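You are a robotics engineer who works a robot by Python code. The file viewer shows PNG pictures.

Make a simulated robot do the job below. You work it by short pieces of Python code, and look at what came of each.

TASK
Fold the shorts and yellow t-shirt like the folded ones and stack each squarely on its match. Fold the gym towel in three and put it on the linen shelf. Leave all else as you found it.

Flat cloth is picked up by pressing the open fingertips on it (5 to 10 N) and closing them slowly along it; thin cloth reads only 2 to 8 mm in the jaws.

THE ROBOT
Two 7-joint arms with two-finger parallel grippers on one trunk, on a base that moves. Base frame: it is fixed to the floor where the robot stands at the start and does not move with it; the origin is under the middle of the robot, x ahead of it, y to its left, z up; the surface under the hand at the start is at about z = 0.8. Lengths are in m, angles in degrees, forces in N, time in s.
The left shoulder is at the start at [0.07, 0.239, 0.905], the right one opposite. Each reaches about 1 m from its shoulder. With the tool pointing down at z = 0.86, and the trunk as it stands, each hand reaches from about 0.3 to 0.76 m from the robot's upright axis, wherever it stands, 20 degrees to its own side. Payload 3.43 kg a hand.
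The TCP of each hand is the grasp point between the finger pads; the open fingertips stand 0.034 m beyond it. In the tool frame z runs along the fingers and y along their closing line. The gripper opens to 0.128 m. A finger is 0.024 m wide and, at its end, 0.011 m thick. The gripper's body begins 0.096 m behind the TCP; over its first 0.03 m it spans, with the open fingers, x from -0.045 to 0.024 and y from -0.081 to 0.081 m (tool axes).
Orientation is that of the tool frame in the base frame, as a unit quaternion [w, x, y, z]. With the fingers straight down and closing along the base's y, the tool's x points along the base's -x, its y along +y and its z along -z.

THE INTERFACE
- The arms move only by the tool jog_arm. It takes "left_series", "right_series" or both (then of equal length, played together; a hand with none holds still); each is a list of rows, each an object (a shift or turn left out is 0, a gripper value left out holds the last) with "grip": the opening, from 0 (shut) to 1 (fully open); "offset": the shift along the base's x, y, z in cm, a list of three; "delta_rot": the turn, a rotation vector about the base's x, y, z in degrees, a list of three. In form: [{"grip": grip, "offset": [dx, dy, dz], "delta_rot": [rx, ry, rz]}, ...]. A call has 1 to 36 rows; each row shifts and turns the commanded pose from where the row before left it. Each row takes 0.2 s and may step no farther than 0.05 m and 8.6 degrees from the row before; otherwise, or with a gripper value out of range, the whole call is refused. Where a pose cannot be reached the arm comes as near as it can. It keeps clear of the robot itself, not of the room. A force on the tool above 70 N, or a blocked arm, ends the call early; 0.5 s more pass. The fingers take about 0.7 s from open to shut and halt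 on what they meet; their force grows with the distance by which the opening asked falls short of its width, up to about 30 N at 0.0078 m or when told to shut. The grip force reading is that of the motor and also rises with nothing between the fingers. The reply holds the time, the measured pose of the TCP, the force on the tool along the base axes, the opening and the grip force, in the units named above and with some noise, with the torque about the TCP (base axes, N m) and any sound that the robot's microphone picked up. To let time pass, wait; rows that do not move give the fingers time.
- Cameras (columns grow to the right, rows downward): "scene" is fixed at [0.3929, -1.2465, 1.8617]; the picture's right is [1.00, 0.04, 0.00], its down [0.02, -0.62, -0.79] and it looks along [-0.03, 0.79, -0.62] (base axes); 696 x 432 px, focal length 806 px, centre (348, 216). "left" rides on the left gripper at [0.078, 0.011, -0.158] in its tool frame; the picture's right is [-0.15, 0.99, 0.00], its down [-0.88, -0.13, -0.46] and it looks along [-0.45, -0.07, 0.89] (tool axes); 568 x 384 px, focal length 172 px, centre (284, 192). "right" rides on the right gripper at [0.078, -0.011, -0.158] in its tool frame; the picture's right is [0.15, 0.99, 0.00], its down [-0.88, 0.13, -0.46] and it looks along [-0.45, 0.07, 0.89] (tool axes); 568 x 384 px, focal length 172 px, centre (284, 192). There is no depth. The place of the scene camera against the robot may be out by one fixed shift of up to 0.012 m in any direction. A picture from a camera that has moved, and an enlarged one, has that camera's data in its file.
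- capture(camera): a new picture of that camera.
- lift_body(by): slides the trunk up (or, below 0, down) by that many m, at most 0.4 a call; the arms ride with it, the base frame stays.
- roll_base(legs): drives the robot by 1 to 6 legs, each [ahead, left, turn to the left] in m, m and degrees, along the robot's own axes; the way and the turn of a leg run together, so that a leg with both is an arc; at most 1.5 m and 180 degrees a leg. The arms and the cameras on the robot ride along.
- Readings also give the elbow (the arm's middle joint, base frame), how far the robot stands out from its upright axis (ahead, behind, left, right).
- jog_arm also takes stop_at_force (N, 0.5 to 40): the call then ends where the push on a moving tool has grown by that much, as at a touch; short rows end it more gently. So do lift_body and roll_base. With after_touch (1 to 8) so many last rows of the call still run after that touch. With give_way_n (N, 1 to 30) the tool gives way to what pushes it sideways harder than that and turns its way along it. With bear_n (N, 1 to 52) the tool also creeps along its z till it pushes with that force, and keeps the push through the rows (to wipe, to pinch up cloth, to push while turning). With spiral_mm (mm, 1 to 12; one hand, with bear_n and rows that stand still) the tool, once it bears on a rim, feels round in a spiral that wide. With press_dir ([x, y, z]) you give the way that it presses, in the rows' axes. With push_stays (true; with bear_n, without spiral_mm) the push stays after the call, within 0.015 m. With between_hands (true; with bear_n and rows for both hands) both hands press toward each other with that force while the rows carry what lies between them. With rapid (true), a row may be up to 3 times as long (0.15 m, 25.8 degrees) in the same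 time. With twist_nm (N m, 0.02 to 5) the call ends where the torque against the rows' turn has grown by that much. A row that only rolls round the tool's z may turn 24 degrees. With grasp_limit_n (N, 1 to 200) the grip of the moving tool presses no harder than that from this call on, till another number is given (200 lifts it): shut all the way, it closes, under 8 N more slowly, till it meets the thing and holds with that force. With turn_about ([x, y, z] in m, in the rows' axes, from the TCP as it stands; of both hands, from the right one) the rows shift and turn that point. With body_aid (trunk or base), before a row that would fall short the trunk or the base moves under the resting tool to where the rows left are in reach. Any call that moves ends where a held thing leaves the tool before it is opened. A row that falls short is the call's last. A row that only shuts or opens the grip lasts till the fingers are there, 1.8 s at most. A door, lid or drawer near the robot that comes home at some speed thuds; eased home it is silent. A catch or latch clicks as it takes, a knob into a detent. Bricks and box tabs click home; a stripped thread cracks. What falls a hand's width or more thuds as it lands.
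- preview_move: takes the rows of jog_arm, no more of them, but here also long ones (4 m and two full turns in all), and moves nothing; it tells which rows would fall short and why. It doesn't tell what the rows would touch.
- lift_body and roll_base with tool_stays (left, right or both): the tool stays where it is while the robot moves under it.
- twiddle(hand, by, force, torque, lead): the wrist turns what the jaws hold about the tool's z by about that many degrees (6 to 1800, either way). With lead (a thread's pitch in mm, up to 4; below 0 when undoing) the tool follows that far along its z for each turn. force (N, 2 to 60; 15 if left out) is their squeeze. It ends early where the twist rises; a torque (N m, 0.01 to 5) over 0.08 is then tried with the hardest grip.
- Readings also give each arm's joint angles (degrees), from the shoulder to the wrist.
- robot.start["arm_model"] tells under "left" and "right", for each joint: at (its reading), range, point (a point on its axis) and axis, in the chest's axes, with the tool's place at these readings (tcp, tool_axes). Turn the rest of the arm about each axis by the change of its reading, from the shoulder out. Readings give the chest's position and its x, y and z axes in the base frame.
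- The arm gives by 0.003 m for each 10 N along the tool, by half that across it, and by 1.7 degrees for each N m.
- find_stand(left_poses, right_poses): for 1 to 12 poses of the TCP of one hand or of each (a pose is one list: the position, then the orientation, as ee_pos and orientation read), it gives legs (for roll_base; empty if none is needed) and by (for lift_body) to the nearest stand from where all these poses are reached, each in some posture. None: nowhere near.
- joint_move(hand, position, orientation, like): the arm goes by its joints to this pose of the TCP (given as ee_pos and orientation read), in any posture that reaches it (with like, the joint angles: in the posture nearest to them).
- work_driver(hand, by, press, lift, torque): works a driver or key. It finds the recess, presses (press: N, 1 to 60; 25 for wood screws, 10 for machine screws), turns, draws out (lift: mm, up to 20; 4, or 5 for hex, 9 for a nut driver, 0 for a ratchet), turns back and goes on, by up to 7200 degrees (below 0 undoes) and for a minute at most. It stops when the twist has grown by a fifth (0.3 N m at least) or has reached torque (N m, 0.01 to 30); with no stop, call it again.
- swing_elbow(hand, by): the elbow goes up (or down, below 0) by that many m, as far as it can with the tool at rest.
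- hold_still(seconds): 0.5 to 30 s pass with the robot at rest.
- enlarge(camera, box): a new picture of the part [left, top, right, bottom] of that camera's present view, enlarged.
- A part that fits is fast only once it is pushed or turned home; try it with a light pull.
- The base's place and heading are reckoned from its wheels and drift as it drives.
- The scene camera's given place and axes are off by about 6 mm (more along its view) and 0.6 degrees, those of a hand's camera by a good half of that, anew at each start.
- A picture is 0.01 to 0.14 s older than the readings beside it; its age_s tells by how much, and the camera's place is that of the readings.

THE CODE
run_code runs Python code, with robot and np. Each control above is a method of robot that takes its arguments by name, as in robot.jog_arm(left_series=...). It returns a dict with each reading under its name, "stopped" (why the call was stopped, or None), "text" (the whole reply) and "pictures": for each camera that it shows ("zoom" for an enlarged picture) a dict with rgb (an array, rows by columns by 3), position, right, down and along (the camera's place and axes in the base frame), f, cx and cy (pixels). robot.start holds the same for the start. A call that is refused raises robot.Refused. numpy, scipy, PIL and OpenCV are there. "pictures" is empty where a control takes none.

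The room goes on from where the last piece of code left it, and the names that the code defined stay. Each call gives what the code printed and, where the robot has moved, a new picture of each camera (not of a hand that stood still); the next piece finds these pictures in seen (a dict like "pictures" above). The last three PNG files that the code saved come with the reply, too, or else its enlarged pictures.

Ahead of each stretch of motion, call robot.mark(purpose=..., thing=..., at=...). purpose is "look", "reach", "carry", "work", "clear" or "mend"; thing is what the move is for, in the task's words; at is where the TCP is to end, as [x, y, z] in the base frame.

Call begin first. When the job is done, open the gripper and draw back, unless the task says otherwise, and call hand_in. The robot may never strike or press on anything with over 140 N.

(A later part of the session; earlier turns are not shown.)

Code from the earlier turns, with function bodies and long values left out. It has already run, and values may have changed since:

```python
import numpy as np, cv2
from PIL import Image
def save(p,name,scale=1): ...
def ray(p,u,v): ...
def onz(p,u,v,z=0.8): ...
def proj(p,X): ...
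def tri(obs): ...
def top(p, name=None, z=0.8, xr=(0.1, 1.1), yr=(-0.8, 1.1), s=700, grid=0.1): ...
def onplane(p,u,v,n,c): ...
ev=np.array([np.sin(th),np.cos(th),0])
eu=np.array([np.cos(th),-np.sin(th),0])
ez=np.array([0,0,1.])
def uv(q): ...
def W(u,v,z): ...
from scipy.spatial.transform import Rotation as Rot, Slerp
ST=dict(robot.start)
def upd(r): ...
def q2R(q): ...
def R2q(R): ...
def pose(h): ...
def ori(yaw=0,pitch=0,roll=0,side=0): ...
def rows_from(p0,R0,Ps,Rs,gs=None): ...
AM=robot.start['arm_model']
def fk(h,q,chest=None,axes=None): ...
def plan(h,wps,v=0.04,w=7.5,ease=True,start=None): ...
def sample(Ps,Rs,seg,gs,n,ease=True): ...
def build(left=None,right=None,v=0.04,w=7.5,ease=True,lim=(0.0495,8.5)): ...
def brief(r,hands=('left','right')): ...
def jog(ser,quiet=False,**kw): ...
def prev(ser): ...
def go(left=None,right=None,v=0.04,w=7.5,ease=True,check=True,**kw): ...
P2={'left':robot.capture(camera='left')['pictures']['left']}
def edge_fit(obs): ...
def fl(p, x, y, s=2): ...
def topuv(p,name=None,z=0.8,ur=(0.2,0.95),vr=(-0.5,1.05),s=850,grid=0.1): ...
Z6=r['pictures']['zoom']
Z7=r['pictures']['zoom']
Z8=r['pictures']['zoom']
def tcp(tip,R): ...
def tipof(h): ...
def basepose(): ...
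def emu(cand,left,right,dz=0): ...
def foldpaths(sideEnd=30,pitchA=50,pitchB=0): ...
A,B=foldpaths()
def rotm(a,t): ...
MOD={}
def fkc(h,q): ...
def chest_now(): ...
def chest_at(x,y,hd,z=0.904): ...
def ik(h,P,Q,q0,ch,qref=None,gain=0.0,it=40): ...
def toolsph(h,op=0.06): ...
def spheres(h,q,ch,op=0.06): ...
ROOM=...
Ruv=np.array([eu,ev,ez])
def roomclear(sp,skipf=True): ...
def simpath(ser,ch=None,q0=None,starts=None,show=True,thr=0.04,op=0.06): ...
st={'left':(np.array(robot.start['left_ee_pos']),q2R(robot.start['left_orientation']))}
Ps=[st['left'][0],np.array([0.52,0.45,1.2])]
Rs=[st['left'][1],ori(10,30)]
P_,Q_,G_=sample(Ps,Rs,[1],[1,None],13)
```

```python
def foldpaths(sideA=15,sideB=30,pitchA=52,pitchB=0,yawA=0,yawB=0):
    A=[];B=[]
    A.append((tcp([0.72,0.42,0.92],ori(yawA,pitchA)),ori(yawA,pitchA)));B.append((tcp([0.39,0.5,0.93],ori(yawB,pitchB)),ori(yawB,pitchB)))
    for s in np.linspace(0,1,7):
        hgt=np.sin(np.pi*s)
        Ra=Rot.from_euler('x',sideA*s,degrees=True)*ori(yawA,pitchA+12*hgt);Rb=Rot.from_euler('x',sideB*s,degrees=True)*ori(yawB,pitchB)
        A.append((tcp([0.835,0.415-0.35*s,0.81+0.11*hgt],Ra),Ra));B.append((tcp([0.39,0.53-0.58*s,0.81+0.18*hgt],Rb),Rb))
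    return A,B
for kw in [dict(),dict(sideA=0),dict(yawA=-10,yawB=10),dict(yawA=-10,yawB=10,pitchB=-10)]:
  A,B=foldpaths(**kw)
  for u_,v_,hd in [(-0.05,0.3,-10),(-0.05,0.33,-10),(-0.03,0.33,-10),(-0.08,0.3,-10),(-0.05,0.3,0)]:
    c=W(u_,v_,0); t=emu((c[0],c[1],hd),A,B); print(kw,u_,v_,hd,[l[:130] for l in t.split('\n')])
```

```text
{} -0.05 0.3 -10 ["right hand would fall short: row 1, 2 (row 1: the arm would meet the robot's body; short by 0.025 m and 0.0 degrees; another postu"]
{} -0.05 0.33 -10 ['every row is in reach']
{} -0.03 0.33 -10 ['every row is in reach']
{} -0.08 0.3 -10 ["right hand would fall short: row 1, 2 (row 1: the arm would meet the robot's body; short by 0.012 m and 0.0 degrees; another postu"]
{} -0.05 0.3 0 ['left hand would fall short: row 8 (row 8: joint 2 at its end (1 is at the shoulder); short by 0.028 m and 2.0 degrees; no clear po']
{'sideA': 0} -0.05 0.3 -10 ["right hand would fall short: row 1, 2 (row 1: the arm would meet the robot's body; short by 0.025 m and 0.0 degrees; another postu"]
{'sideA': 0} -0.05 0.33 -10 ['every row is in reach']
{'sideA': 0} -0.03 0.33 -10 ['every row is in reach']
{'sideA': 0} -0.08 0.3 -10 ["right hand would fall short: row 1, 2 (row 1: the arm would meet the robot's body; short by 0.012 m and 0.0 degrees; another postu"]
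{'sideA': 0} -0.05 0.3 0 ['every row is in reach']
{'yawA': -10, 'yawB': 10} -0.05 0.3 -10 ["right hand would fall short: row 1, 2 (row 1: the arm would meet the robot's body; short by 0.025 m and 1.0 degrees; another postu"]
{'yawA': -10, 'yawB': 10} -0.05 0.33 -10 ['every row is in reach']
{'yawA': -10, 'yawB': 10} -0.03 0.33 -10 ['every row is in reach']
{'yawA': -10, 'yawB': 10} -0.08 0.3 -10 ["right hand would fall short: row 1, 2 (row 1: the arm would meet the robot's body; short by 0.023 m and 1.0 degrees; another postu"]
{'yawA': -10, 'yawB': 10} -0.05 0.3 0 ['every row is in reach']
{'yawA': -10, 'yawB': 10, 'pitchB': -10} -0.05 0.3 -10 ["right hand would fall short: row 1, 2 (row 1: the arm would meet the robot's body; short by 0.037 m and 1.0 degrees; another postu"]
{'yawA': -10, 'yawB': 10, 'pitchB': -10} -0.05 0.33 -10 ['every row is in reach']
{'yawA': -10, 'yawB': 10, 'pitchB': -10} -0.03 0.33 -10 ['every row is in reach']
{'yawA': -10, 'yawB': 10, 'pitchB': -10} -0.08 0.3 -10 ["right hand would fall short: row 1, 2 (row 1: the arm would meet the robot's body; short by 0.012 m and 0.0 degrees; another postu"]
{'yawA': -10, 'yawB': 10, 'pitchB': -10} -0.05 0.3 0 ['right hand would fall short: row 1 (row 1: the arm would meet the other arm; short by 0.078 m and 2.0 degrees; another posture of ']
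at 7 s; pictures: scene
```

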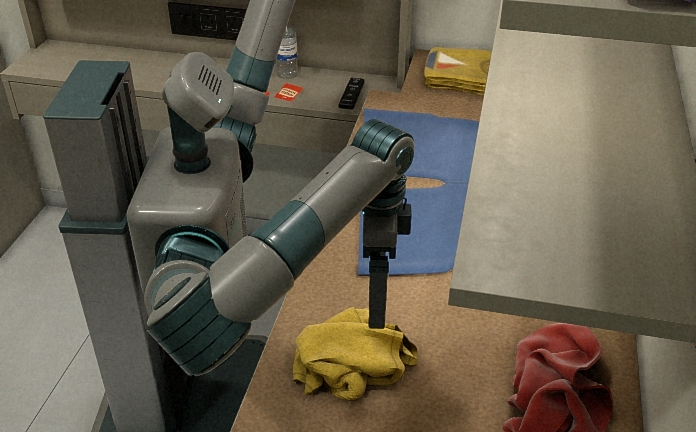

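```python
def drive(u,v,hd,**kw):
    b,Rb=basepose();D=Rb.inv().apply(W(u,v,0)-b)[:2];t=np.radians(hd-ST['robot x, y, heading'][2])
    V=np.eye(2) if abs(t)<1e-4 else np.array([[np.sin(t),-(1-np.cos(t))],[1-np.cos(t),np.sin(t)]])/t
    a=np.linalg.solve(V,D)
    r=upd(robot.roll_base(legs=[[float(a[0]),float(a[1]),float(np.degrees(t))]],**kw));brief(r)
    b,_=basepose();print('base uv',uv(b));return r
def mark(purpose,thing,at): robot.mark(purpose=purpose,thing=thing,at=[round(float(x),3) for x in at])
mark('reach','the shorts',[0.81,0.415,0.83])
r=drive(-0.04,0.335,-10.3)
```

```text
t 9.2 stopped: None
  left [0.6021, 0.5667, 1.4401] uv [0.491 0.665 1.44 ] F [0.7, 0.4, 1.1] open 0.128 gf 0.0 elb [0.303, 0.747, 1.253] q [159.4, 34.3, -90.5, 59.2, -84.5, 94.7, -155.8]
  right [0.3613, -0.0588, 1.0195] uv [0.366 0.007 1.02 ] F [0.7, -0.1, 0.4] open 0.128 gf 0.0 elb [0.102, -0.254, 1.157] q [158.5, 53.5, -120.4, 110.9, -45.5, 103.3, -128.1]
   trunk travel left (down, up) [-0.385, 0.555];   robot x, y, heading [0.0194, 0.3391, -10.2];   chest position [0.0238, 0.3374, 0.9044];
base uv [-0.042  0.337  0.   ]
at 9 s; pictures: scene, right, left
```

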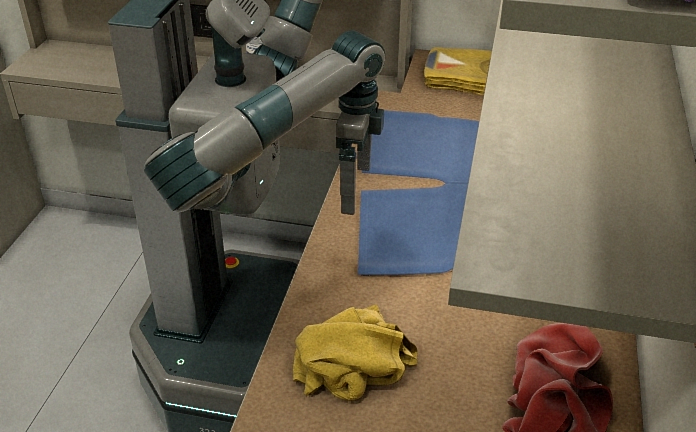

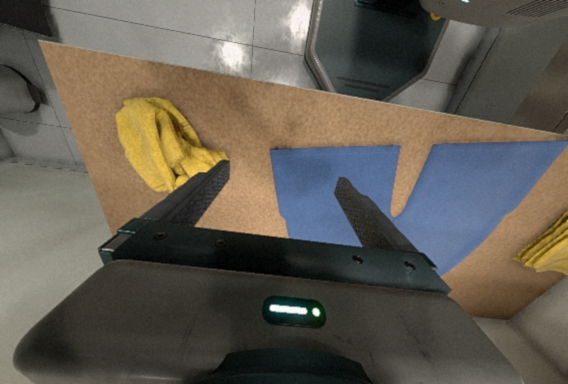

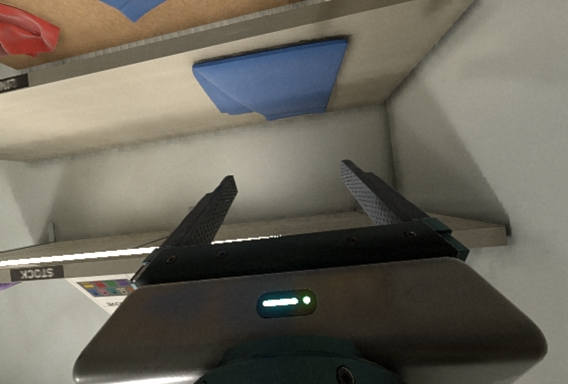

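```python
P3=dict(seen)
r=robot.enlarge(camera='left', box=[180,20,360,140]); Z9=r['pictures']['zoom']
def saveflip(p,name,s=2): Image.fromarray(p['rgb'][::-1,::-1]).resize((int(p['rgb'].shape[1]*s),int(p['rgb'].shape[0]*s)),Image.LANCZOS).save(name)
saveflip(Z9,'a.png')
topuv(Z9,'b.png',z=1.203,ur=(0.55,0.95),vr=(0.42,0.92),s=1800,grid=0.05)
top(P3['right'],'c.png',xr=(0.2,0.9),yr=(-0.55,0.8),s=1000)
```

```text
at 9 s; pictures: a.png, b.png, c.png
```

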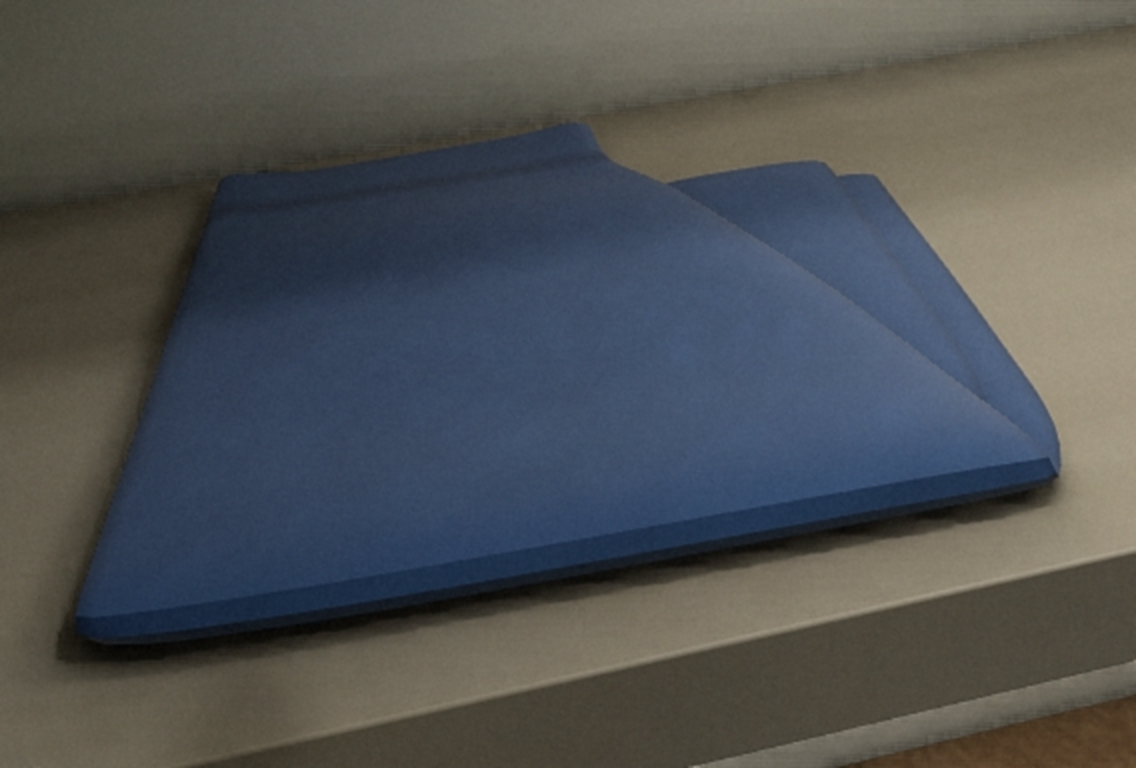

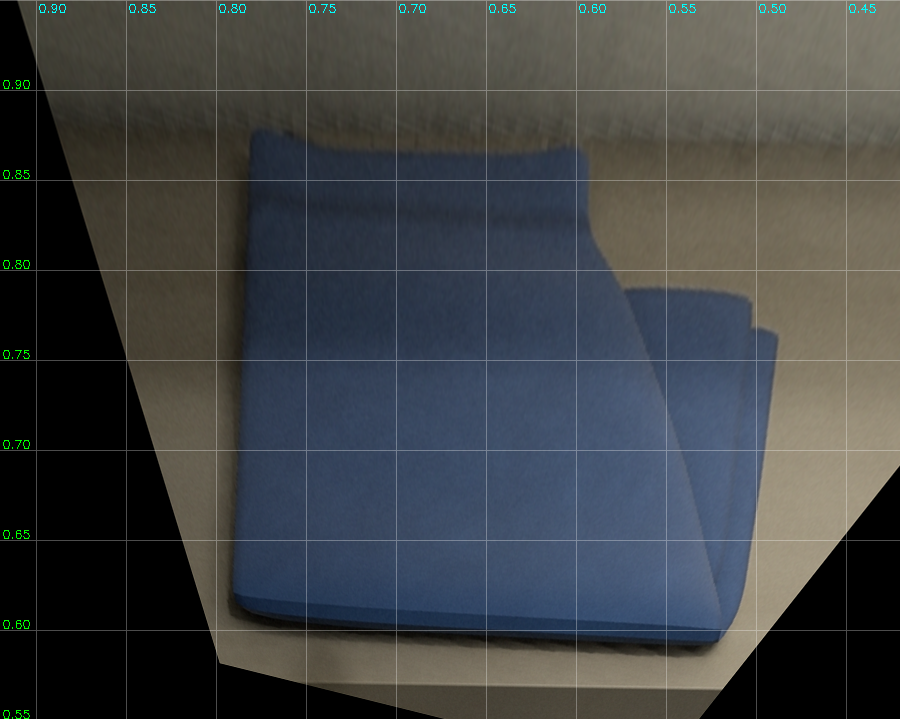

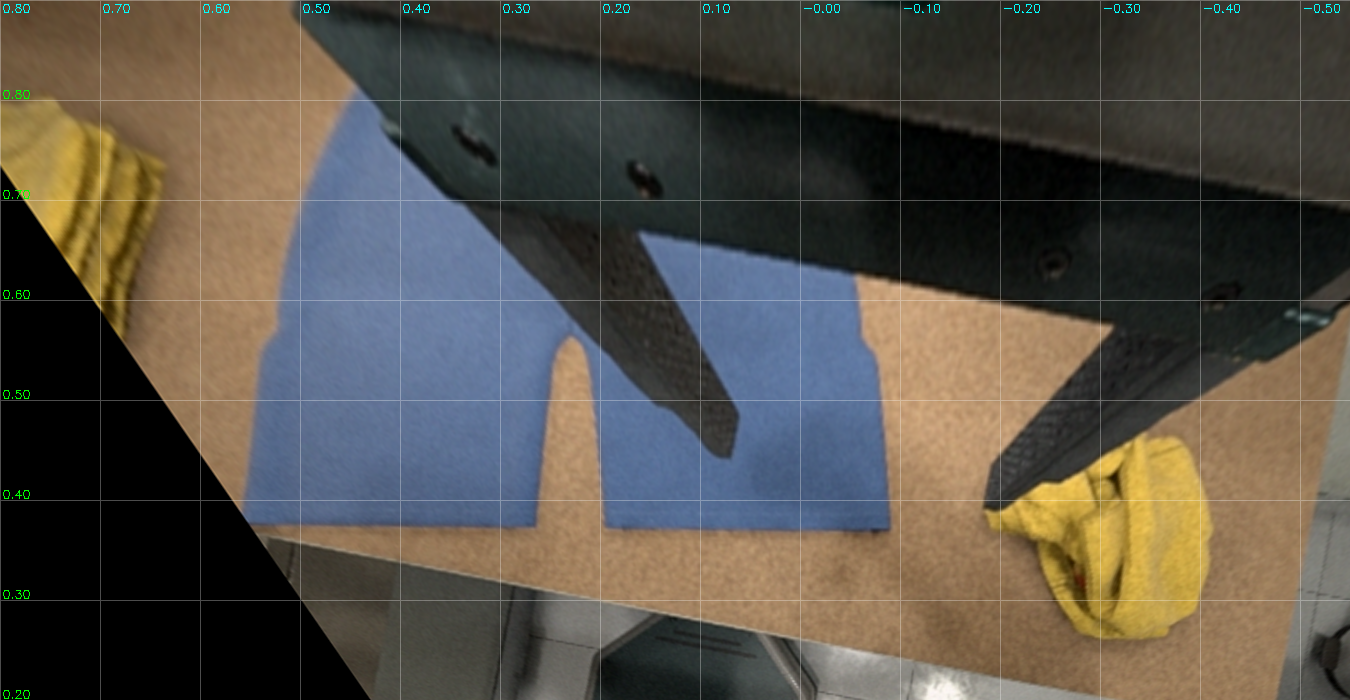

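```python
RA=ori(0,52);RB=ori(0,0)
Lw=[(W(0.49,0.58,1.13),ori(-8,55),0.6),(W(0.52,0.55,0.97),ori(-4,52),0.45),(tcp([0.80,0.40,0.86],RA),RA,0.42)]
Rw=[(W(0.37,0.2,1.0),ori(-7,0),0.8),(W(0.33,0.40,0.96),ori(-3,0),0.55),(tcp([0.395,0.52,0.86],RB),RB,0.42)]
ser=build(Lw,Rw);print(len(ser['left_series']),prev(ser));o=simpath(ser,thr=0.08)
print([np.round(uv(a[2][27+0,:3]),2) for a in o[0]['left']][::3])
```

```text
20 every row is in reach
clear: {('left', 'shelf'): (0.059, 'row', 7, 'sph', 0), ('left', 'lwall'): (0.037, 'row', 8, 'sph', 35), ('left', 'tv'): (-0.068, 'row', 8, 'sph', 35)} arms -0.054 15 ikerr {'left': np.float64(0.0), 'right': np.float64(0.0)}
  end q left [ 120.   35. -112.  110. -121.   74.  -88.]
  end q right [ 143.  -17. -102.   89.  -35.   70. -100.]
[array([0.28, 0.67, 1.53]), array([0.28, 0.63, 1.42]), array([0.29, 0.59, 1.32]), array([0.3 , 0.56, 1.23]), array([0.32, 0.54, 1.15]), array([0.37, 0.52, 1.08]), array([0.48, 0.5 , 1.03])]
at 9 s; pictures: scene
```

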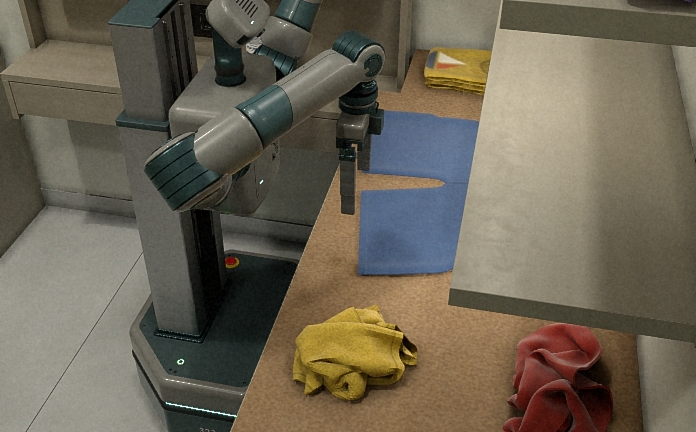

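```python
Lw=[(W(0.50,0.42,1.15),ori(-12,45),0.6),(W(0.53,0.42,0.95),ori(-10,48),0.45),(tcp([0.80,0.40,0.86],RA),RA,0.42)]
ser=build(Lw,None);print(len(ser['left_series']),prev(ser));o=simpath(ser,thr=0.08)
print([np.round(uv(a[2][35,:3]),2) for a in o[0]['left']][::2])
```

```text
22 every row is in reach
clear: {('left', 'shelf'): (0.049, 'row', 9, 'sph', 5), ('left', 'tv'): (0.021, 'row', 0, 'sph', 35)} arms 0.243 12 ikerr {'left': np.float64(0.0)}
  end q left [ 123.   33. -117.  110. -120.   71.  -86.]
[array([0.17, 0.79, 1.25]), array([0.18, 0.78, 1.25]), array([0.19, 0.76, 1.25]), array([0.21, 0.75, 1.25]), array([0.23, 0.74, 1.25]), array([0.25, 0.74, 1.23]), array([0.27, 0.75, 1.21]), array([0.3 , 0.75, 1.19]), array([0.33, 0.75, 1.17]), array([0.34, 0.76, 1.14]), array([0.35, 0.79, 1.1 ])]
at 9 s; pictures: scene
```

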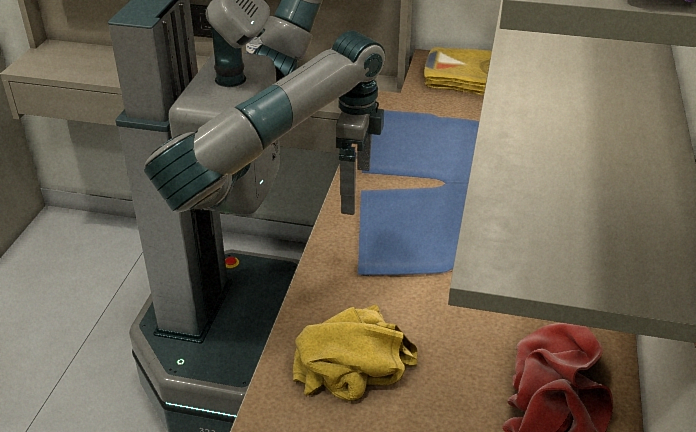

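```python
Lw=[(W(0.49,0.42,1.15),ori(-12,45),0.6),(W(0.53,0.42,0.95),ori(-10,48),0.45),(tcp([0.80,0.40,0.86],RA),RA,0.42)]
Rw=[(W(0.37,0.04,1.01),ori(-9,0),0.9),(W(0.37,0.10,0.99),ori(-7,0),0.7),(W(0.34,0.25,0.95),ori(-4,0),0.5)]
ser=build(Lw,Rw);print(len(ser['left_series']),prev(ser));o=simpath(ser,thr=0.05)
if o[2]>0.03:
    r=jog(ser)
    print(roomclear(spheres('left',ST['left_joint angles'],chest_now())))
```

```text
22 every row is in reach
clear: {('left', 'tv'): (0.021, 'row', 0, 'sph', 35)} arms 0.136 18 ikerr {'left': np.float64(0.0), 'right': np.float64(0.0)}
  end q left [ 123.   33. -117.  110. -120.   71.  -86.]
  end q right [ 150.   27. -113.  120.  -39.   76. -111.]
t 15.2 stopped: None
  left [0.7732, 0.3993, 0.881] uv [0.689 0.531 0.881] F [0.1, 0.6, 0.5] open 0.0547 gf 0.1 elb [0.484, 0.714, 1.101] q [124.3, 33.9, -117.0, 111.1, -120.2, 71.6, -85.3]
  right [0.3786, 0.1852, 0.9503] uv [0.339 0.25  0.95 ] F [0.7, -0.8, -0.3] open 0.063 gf 0.0 elb [0.222, -0.112, 1.241] q [149.8, 26.8, -110.9, 120.4, -38.8, 76.5, -109.4]
   left joints allow a turn about the tool's z of [100.0, -300.0];   right joints allow a turn about the tool's z of [300.0, -90.0];   trunk travel left (down, up) [-0.385, 0.555];   robot x, y, heading [0.0194, 0.3392, -10.2];   chest position [0.0248, 0.3375, 0.904];
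{'table': (0.095, 28), 'side': (0.189, 22), 'shelf': (0.087, 27), 'upper': (0.405, 35), 'wall': (0.176, 0), 'lwall': (0.122, 35), 'tv': (0.021, 35), 'desk': (0.143, 42)}
at 15 s; pictures: scene, right, left
```

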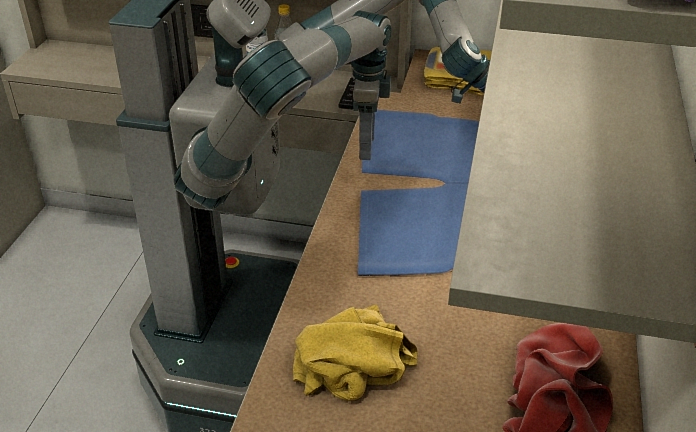

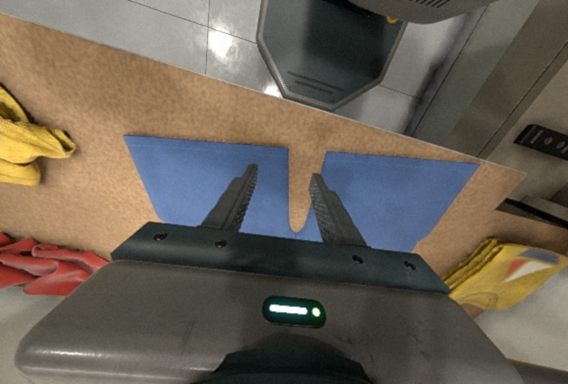

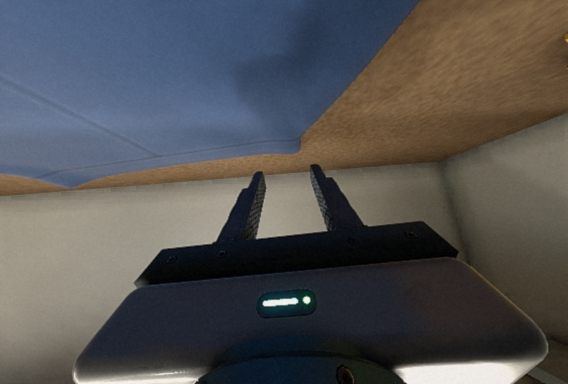

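```python
P4=dict(seen)
r=robot.enlarge(camera='left', box=[220,90,360,185]); Za=r['pictures']['zoom']; saveflip(Za,'a.png')
top(P4['left'],'b.png',z=0.803,xr=(0.6,0.95),yr=(-0.05,0.6),s=2000,grid=0.05)
top(P4['right'],'c.png',z=0.803,xr=(0.3,0.65),yr=(-0.15,0.62),s=1700,grid=0.05)
```

```text
at 15 s; pictures: a.png, b.png, c.png
```

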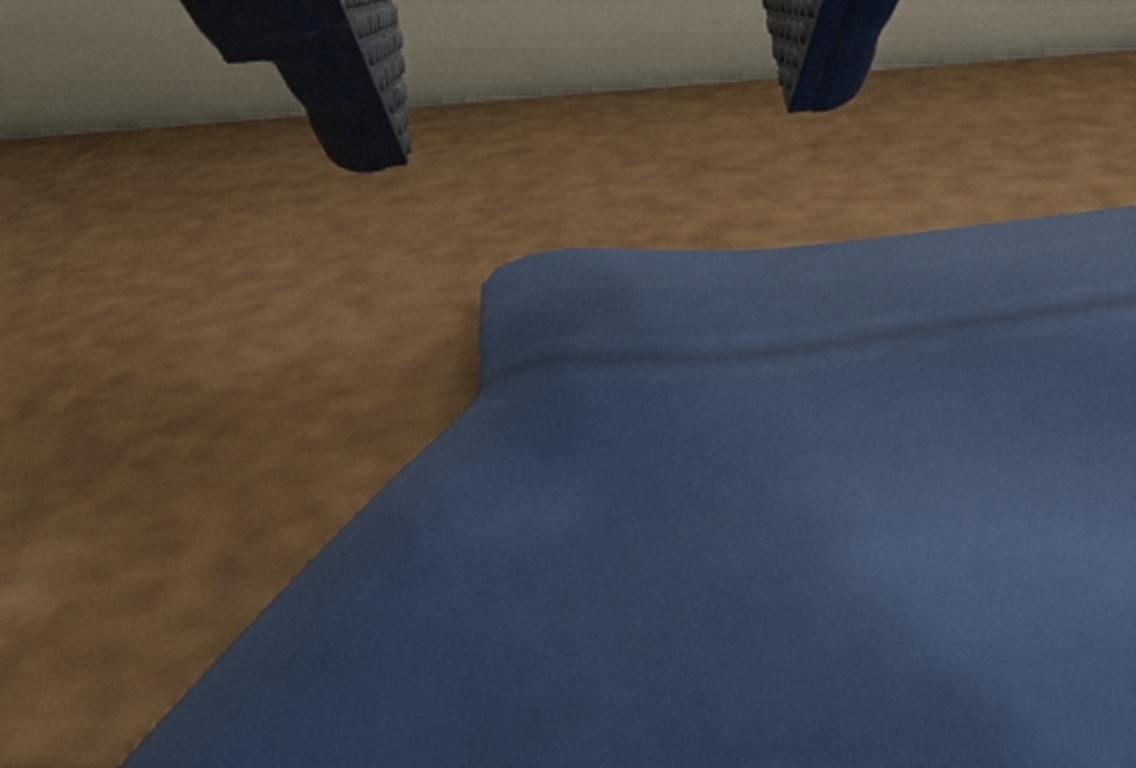

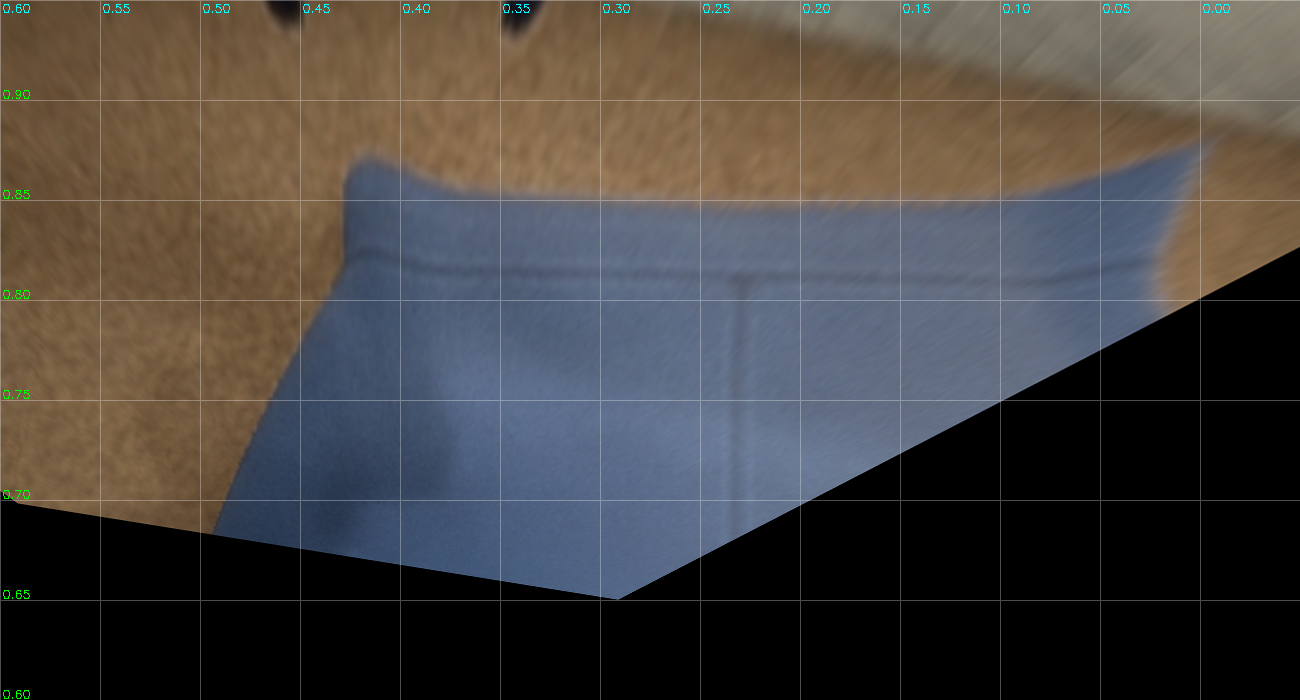

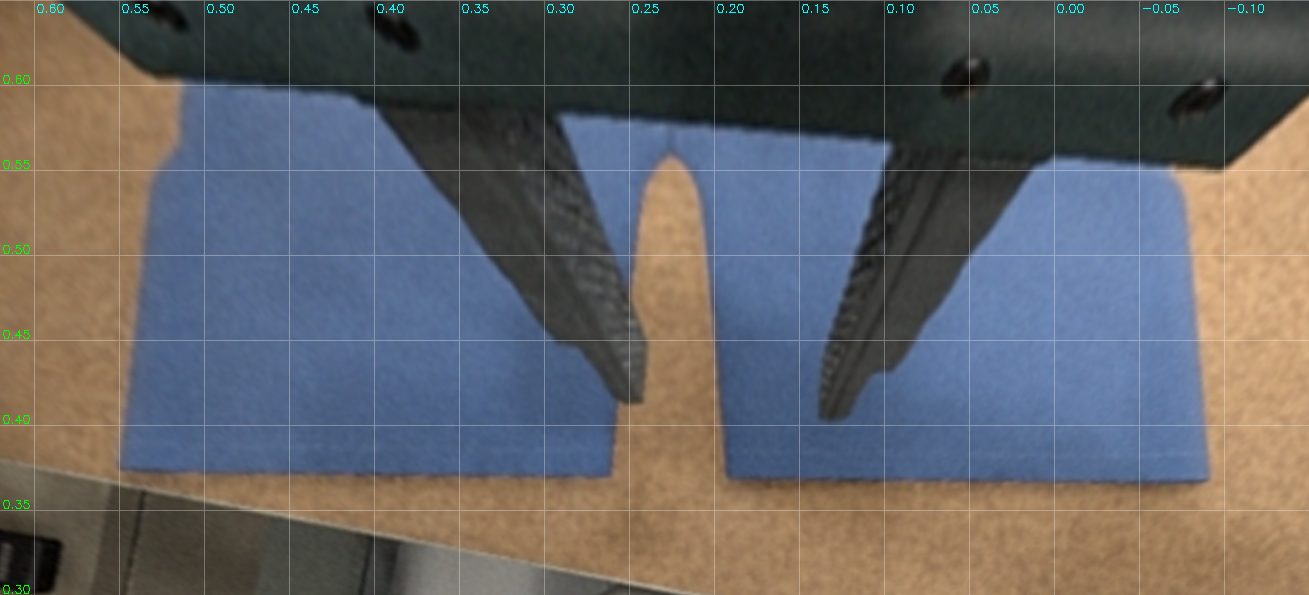

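```python
Lw=[(tcp([0.828,0.404,0.835],RA),RA,0.43),(tcp([0.83,0.404,0.822],RA),RA,0.43)]
RB=ori(0,-5)
Rw=[(tcp([0.385,0.49,0.87],RB),RB,0.43),(tcp([0.392,0.524,0.812],RB),RB,0.43)]
ser=build(Lw,Rw,v=0.035);print(len(ser['left_series']),prev(ser));o=simpath(ser,thr=0.05)
RB=ori(0,0)
Rw=[(tcp([0.385,0.49,0.87],RB),RB,0.43),(tcp([0.392,0.524,0.812],RB),RB,0.43)]
ser=build(Lw,Rw,v=0.035);print(len(ser['left_series']),prev(ser));o=simpath(ser,thr=0.05)
```

```text
12 every row is in reach
clear: {('left', 'tv'): (0.027, 'row', 0, 'sph', 35)} arms 0.003 11 ikerr {'left': np.float64(0.0), 'right': np.float64(0.0)}
  end q left [ 119.   33. -119.  106. -124.   67.  -86.]
  end q right [ 133.  -18. -100.   89.  -41.   71.  -96.]
12 every row is in reach
clear: {('left', 'tv'): (0.027, 'row', 0, 'sph', 35)} arms -0.001 11 ikerr {'left': np.float64(0.0), 'right': np.float64(0.0)}
  end q left [ 119.   33. -119.  106. -124.   67.  -86.]
  end q right [ 136.  -18. -100.   92.  -44.   68.  -93.]
at 15 s; pictures: scene
```

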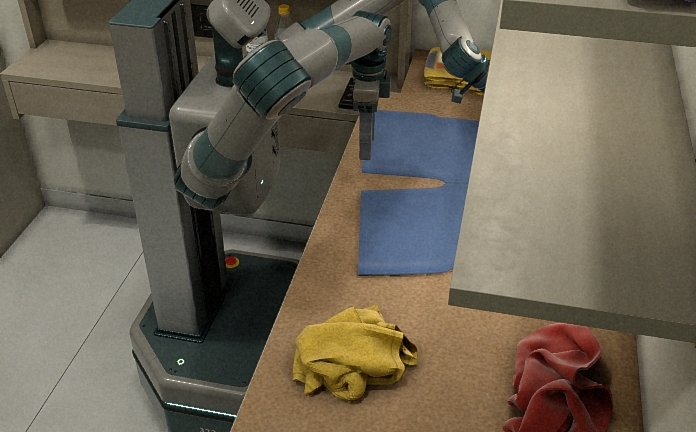

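```python
RB=ori(0,-3)
Rw=[(tcp([0.385,0.49,0.87],RB),RB,0.43),(tcp([0.392,0.523,0.812],RB),RB,0.43)]
r=go(Lw,Rw,v=0.035)
print(tipof('left'),tipof('right'))
```

```text
t 18.7 stopped: None
  left [0.8032, 0.4047, 0.8436] uv [0.718 0.542 0.844] F [0.6, 0.4, 1.4] open 0.0547 gf 0.0 elb [0.498, 0.711, 1.076] q [119.9, 33.9, -118.4, 107.2, -123.8, 67.9, -86.2]
  right [0.3933, 0.524, 0.8465] uv [0.293 0.586 0.847] F [0.5, -0.3, 0.2] open 0.057 gf 0.0 elb [0.39, 0.19, 1.141] q [126.7, -17.8, -92.6, 90.4, -51.5, 77.0, -88.2]
   left joints allow a turn about the tool's z of [100.0, -300.0];   right joints allow a turn about the tool's z of [20.0, -90.0];   trunk travel left (down, up) [-0.385, 0.555];   robot x, y, heading [0.0194, 0.3392, -10.2];   chest position [0.0254, 0.3388, 0.9042];
[0.83  0.405 0.823] [0.391 0.524 0.813]
at 19 s; pictures: scene, right, left
```

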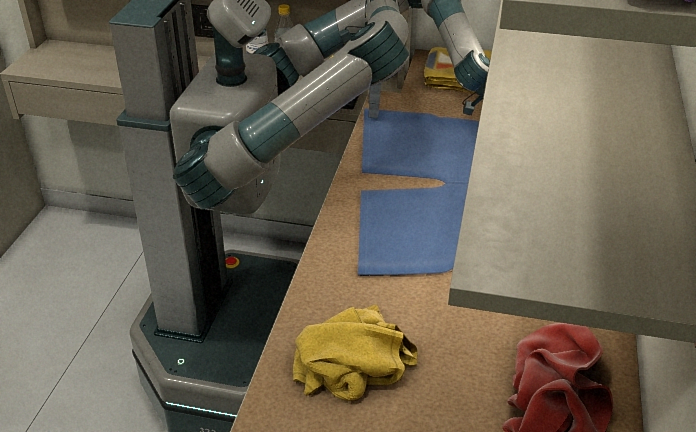

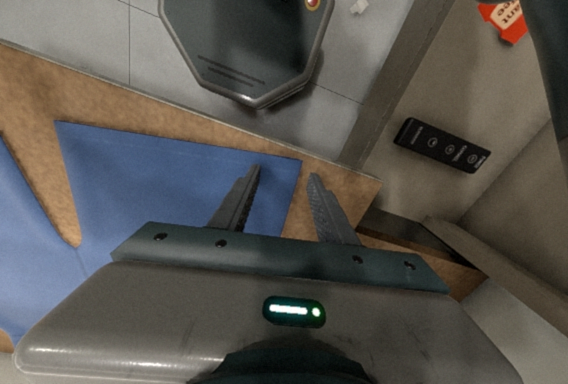

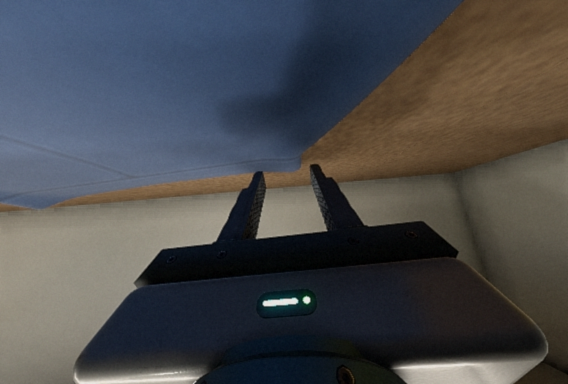

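```python
mark('reach','the shorts',[0.803,0.404,0.833])
still=[{'offset':[0,0,0]}]*3
r=jog({'left_series':still,'right_series':still},bear_n=7,press_dir=[0,0,-1])
print(r['text'][-600:]);print(tipof('left'),tipof('right'))
def zoomtips(h,name,s=1.6,half=75):
    p=robot.capture(camera=h)['pictures'][h]
    r=robot.enlarge(camera=h,box=[287-half,170-int(half*0.676),287+half,170+int(half*0.676)]);z=r['pictures']['zoom'];saveflip(z,name,s);return z
zoomtips('left','a.png');zoomtips('right','b.png');
```

```text
t 19.8 stopped: None
  left [0.8035, 0.4051, 0.8388] uv [0.718 0.542 0.839] F [0.1, 0.0, 1.7] open 0.0547 gf 0.0 elb [0.4991, 0.711, 1.074] q [119.5, 33.9, -118.5, 107.3, -124.3, 67.8, -85.8]
  right [0.3937, 0.5241, 0.8395] uv [0.294 0.586 0.84 ] F [0.5, 0.2, 0.7] open 0.057 gf 0.0 elb [0.392, 0.191, 1.138] q [126.3, -18.0, -93.1, 90.9, -52.0, 76.4, -87.9]
   left joints allow a turn about the tool's z of [100.0, -300.0];   right joints allow a turn about the tool's z of [20.0, -90.0];   trunk travel left (down, up) [-0.385, 0.555];   robot x, y, heading [0.0194, 0.3392, -10.2];   chest position [0.0254, 0.3389, 0.9042];
an force: [0.65, -0.16, 0.36]
right_wrist_torque: [-0.03, 0.08, 0.01]
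right_opening: 0.057
right_gripper_force: 0.0
right_joint angles: [126.3, -18.0, -93.1, 90.9, -52.0, 76.4, -87.9]
right_elbow: [0.392, 0.191, 1.138]
left joints allow a turn about the tool's z of: [100.0, -300.0]
right joints allow a turn about the tool's z of: [20.0, -90.0]
trunk travel left (down, up): [-0.385, 0.555]
robot x, y, heading: [0.0194, 0.3392, -10.2]
stands out: [0.8, 0.3, 0.54, 0.31]
chest position: [0.0254, 0.3389, 0.9042]
chest axes: [[0.983, -0.1838, -0.004], [0.1838, 0.983, -0.0019], [0.0042, 0.0012, 1.0]]
[0.83  0.405 0.818] [0.392 0.524 0.806]
at 20 s; pictures: scene, right, left, a.png, b.png
```

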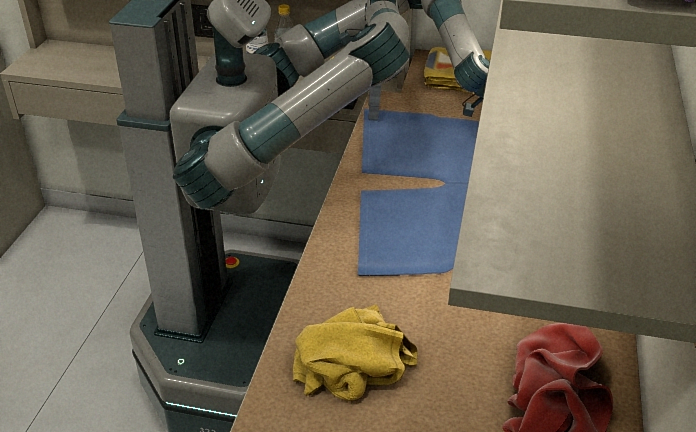

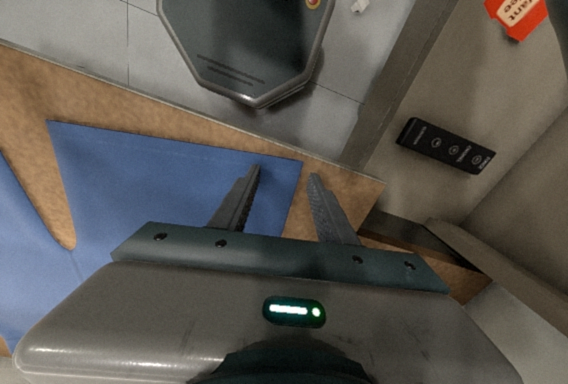

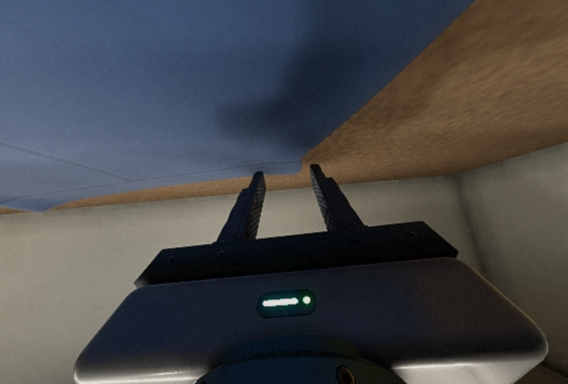

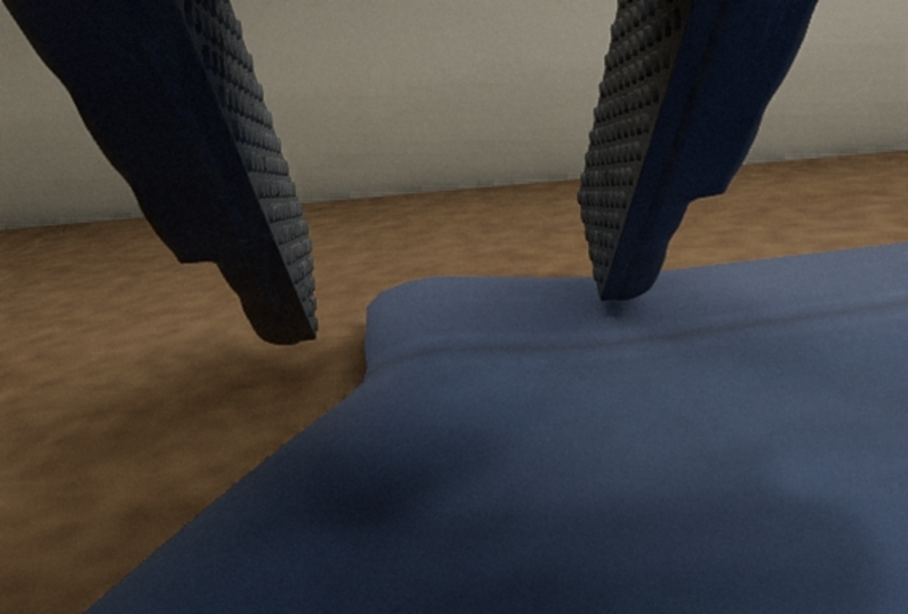

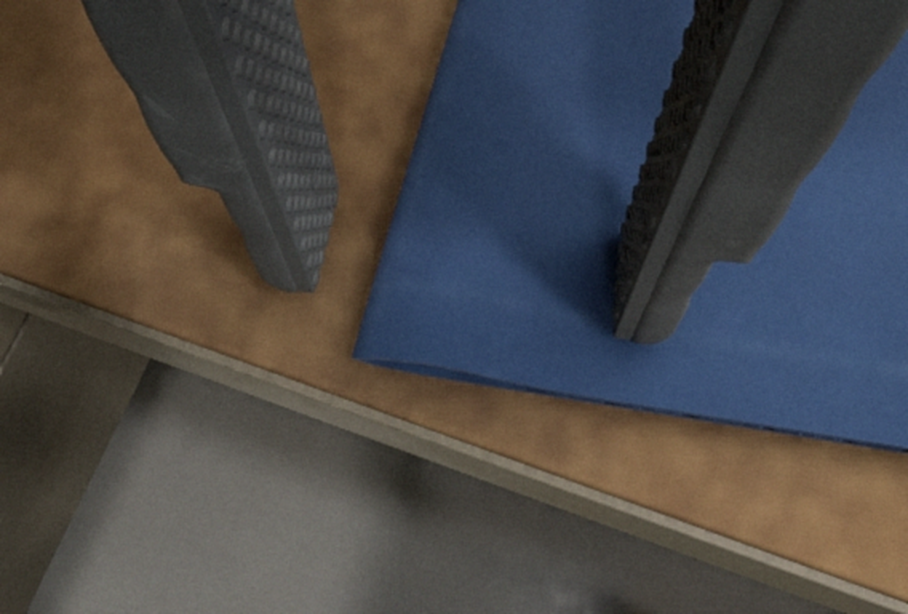

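```python
def pinch_rows(g0,shift,nwait=7,nclose=9,nend=2):
    rows=[{'offset':[0,0,0]} for _ in range(nwait)]
    for i in range(nclose):
        rows.append({'offset':[float(x)*100/nclose for x in shift],'grip':float(g0*(1-(i+1)/nclose))})
    return rows+[{'offset':[0,0,0],'grip':0.0} for _ in range(nend)]
r=jog({'left_series':pinch_rows(0.43,[0,-0.02,0]),'right_series':pinch_rows(0.43,[0,-0.02,0])},bear_n=7,press_dir=[0,0,-1])
print(tipof('left'),tipof('right'))
zoomtips('left','a.png');zoomtips('right','b.png');
```

```text
t 23.5 stopped: None
  left [0.8025, 0.3869, 0.8331] uv [0.72  0.524 0.833] F [-0.6, 4.0, 6.5] open 0.0058 gf 3.6 elb [0.508, 0.694, 1.07] q [118.1, 31.6, -117.9, 106.5, -125.4, 69.0, -83.5]
  right [0.3928, 0.5057, 0.8366] uv [0.296 0.568 0.837] F [1.5, 4.0, 6.7] open 0.0086 gf 28.2 elb [0.396, 0.171, 1.14] q [125.9, -15.3, -93.4, 94.9, -53.3, 75.0, -87.0]
   left joints allow a turn about the tool's z of [100.0, -300.0];   right joints allow a turn about the tool's z of [50.0, -90.0];   trunk travel left (down, up) [-0.385, 0.555];   robot x, y, heading [0.0194, 0.3392, -10.2];   chest position [0.0245, 0.3392, 0.9042];
[0.829 0.387 0.812] [0.391 0.506 0.803]
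at 24 s; pictures: scene, right, left, a.png, b.png
```

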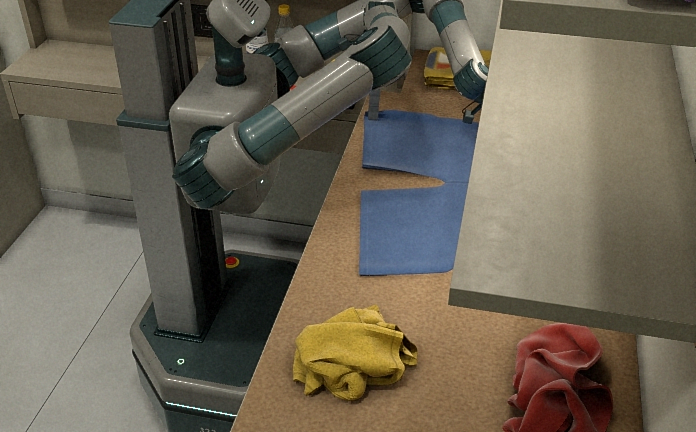

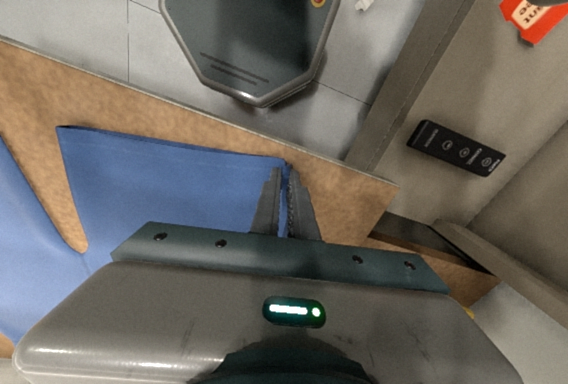

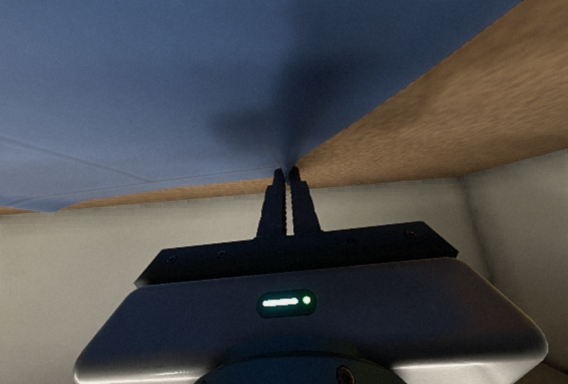

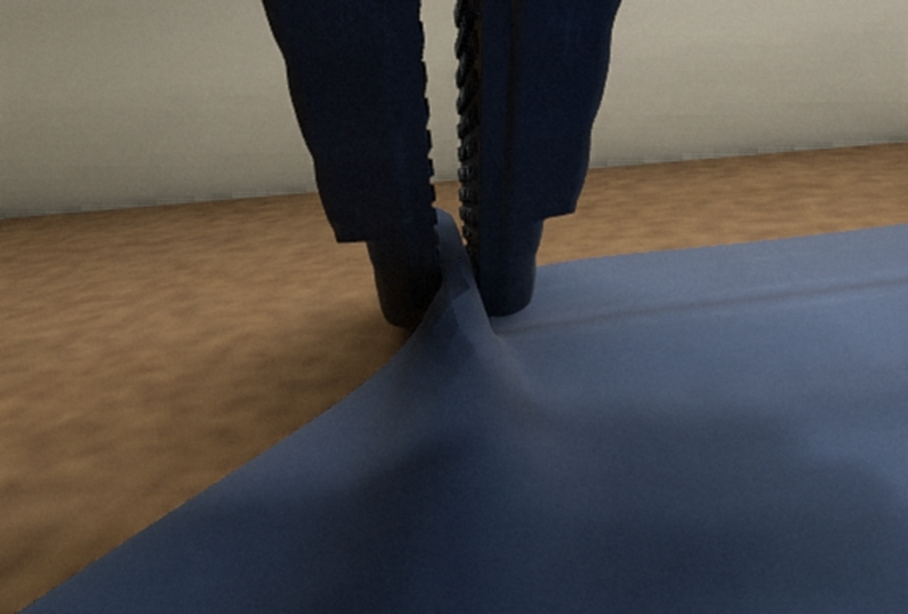

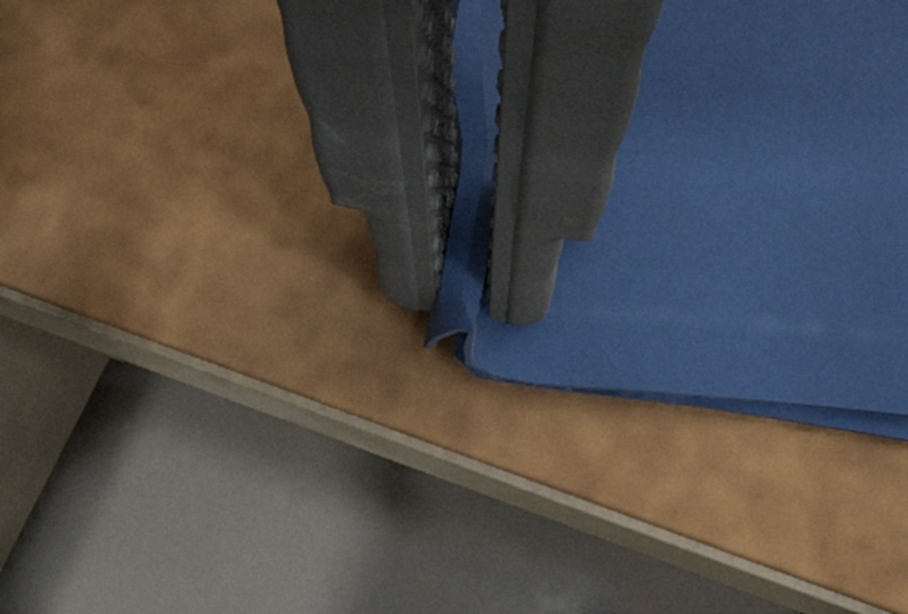

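```python
P5=dict(seen)
top(P5['scene'],'a.png',z=0.803,xr=(0.3,0.7),yr=(-0.15,0.62),s=1500,grid=0.05)
top(P5['right'],'b.png',z=0.803,xr=(0.3,0.65),yr=(-0.15,0.62),s=1700,grid=0.05)
top(P5['left'],'c.png',z=0.803,xr=(0.6,0.95),yr=(-0.05,0.6),s=2000,grid=0.05)
def foldwps(tip0,tip1,R0,R1,hmax,n=8,bump=None,pw=1.0):
    out=[];sl=Slerp([0,1],Rot.concatenate([R0,R1]))
    for s in np.arange(1,n+1)/n:
        a=np.pi*s; f=0.5*(s+(1-np.cos(a))/2); hg=np.sin(a)**pw if s<1 else 0
        Q=sl(s)
        if bump is not None: Q=Rot.from_rotvec(np.array(bump)*hg,degrees=True)*Q
        out.append((tcp(np.array(tip0)*(1-f)+np.array(tip1)*f+[0,0,hmax*hg],Q),Q,0.0))
    return out
Rx=lambda a:Rot.from_euler('x',a,degrees=True)
Lw=foldwps(tipof('left'),[0.829,0.08,0.828],RA,Rx(20)*RA,0.11,bump=[0,-8,0])
Rw=foldwps(tipof('right'),[0.388,-0.035,0.822],RB,Rx(35)*RB,0.19)
ser=build(Lw,Rw,v=0.028);print(len(ser['left_series']),prev(ser));o=simpath(ser,thr=0.05,op=0.01)
```

```text
27 every row is in reach
clear: {('left', 'table'): (0.049, 'row', 0, 'sph', 28), ('left', 'shelf'): (0.037, 'row', 13, 'sph', 27)} arms 0.013 0 ikerr {'left': np.float64(0.0), 'right': np.float64(0.0)}
  end q left [ 104.  -18. -105.   47. -121.   85. -113.]
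  end q right [ 100.   75.  -80.  115.  -48.   90. -144.]
at 24 s; pictures: scene, a.png, b.png, c.png
```

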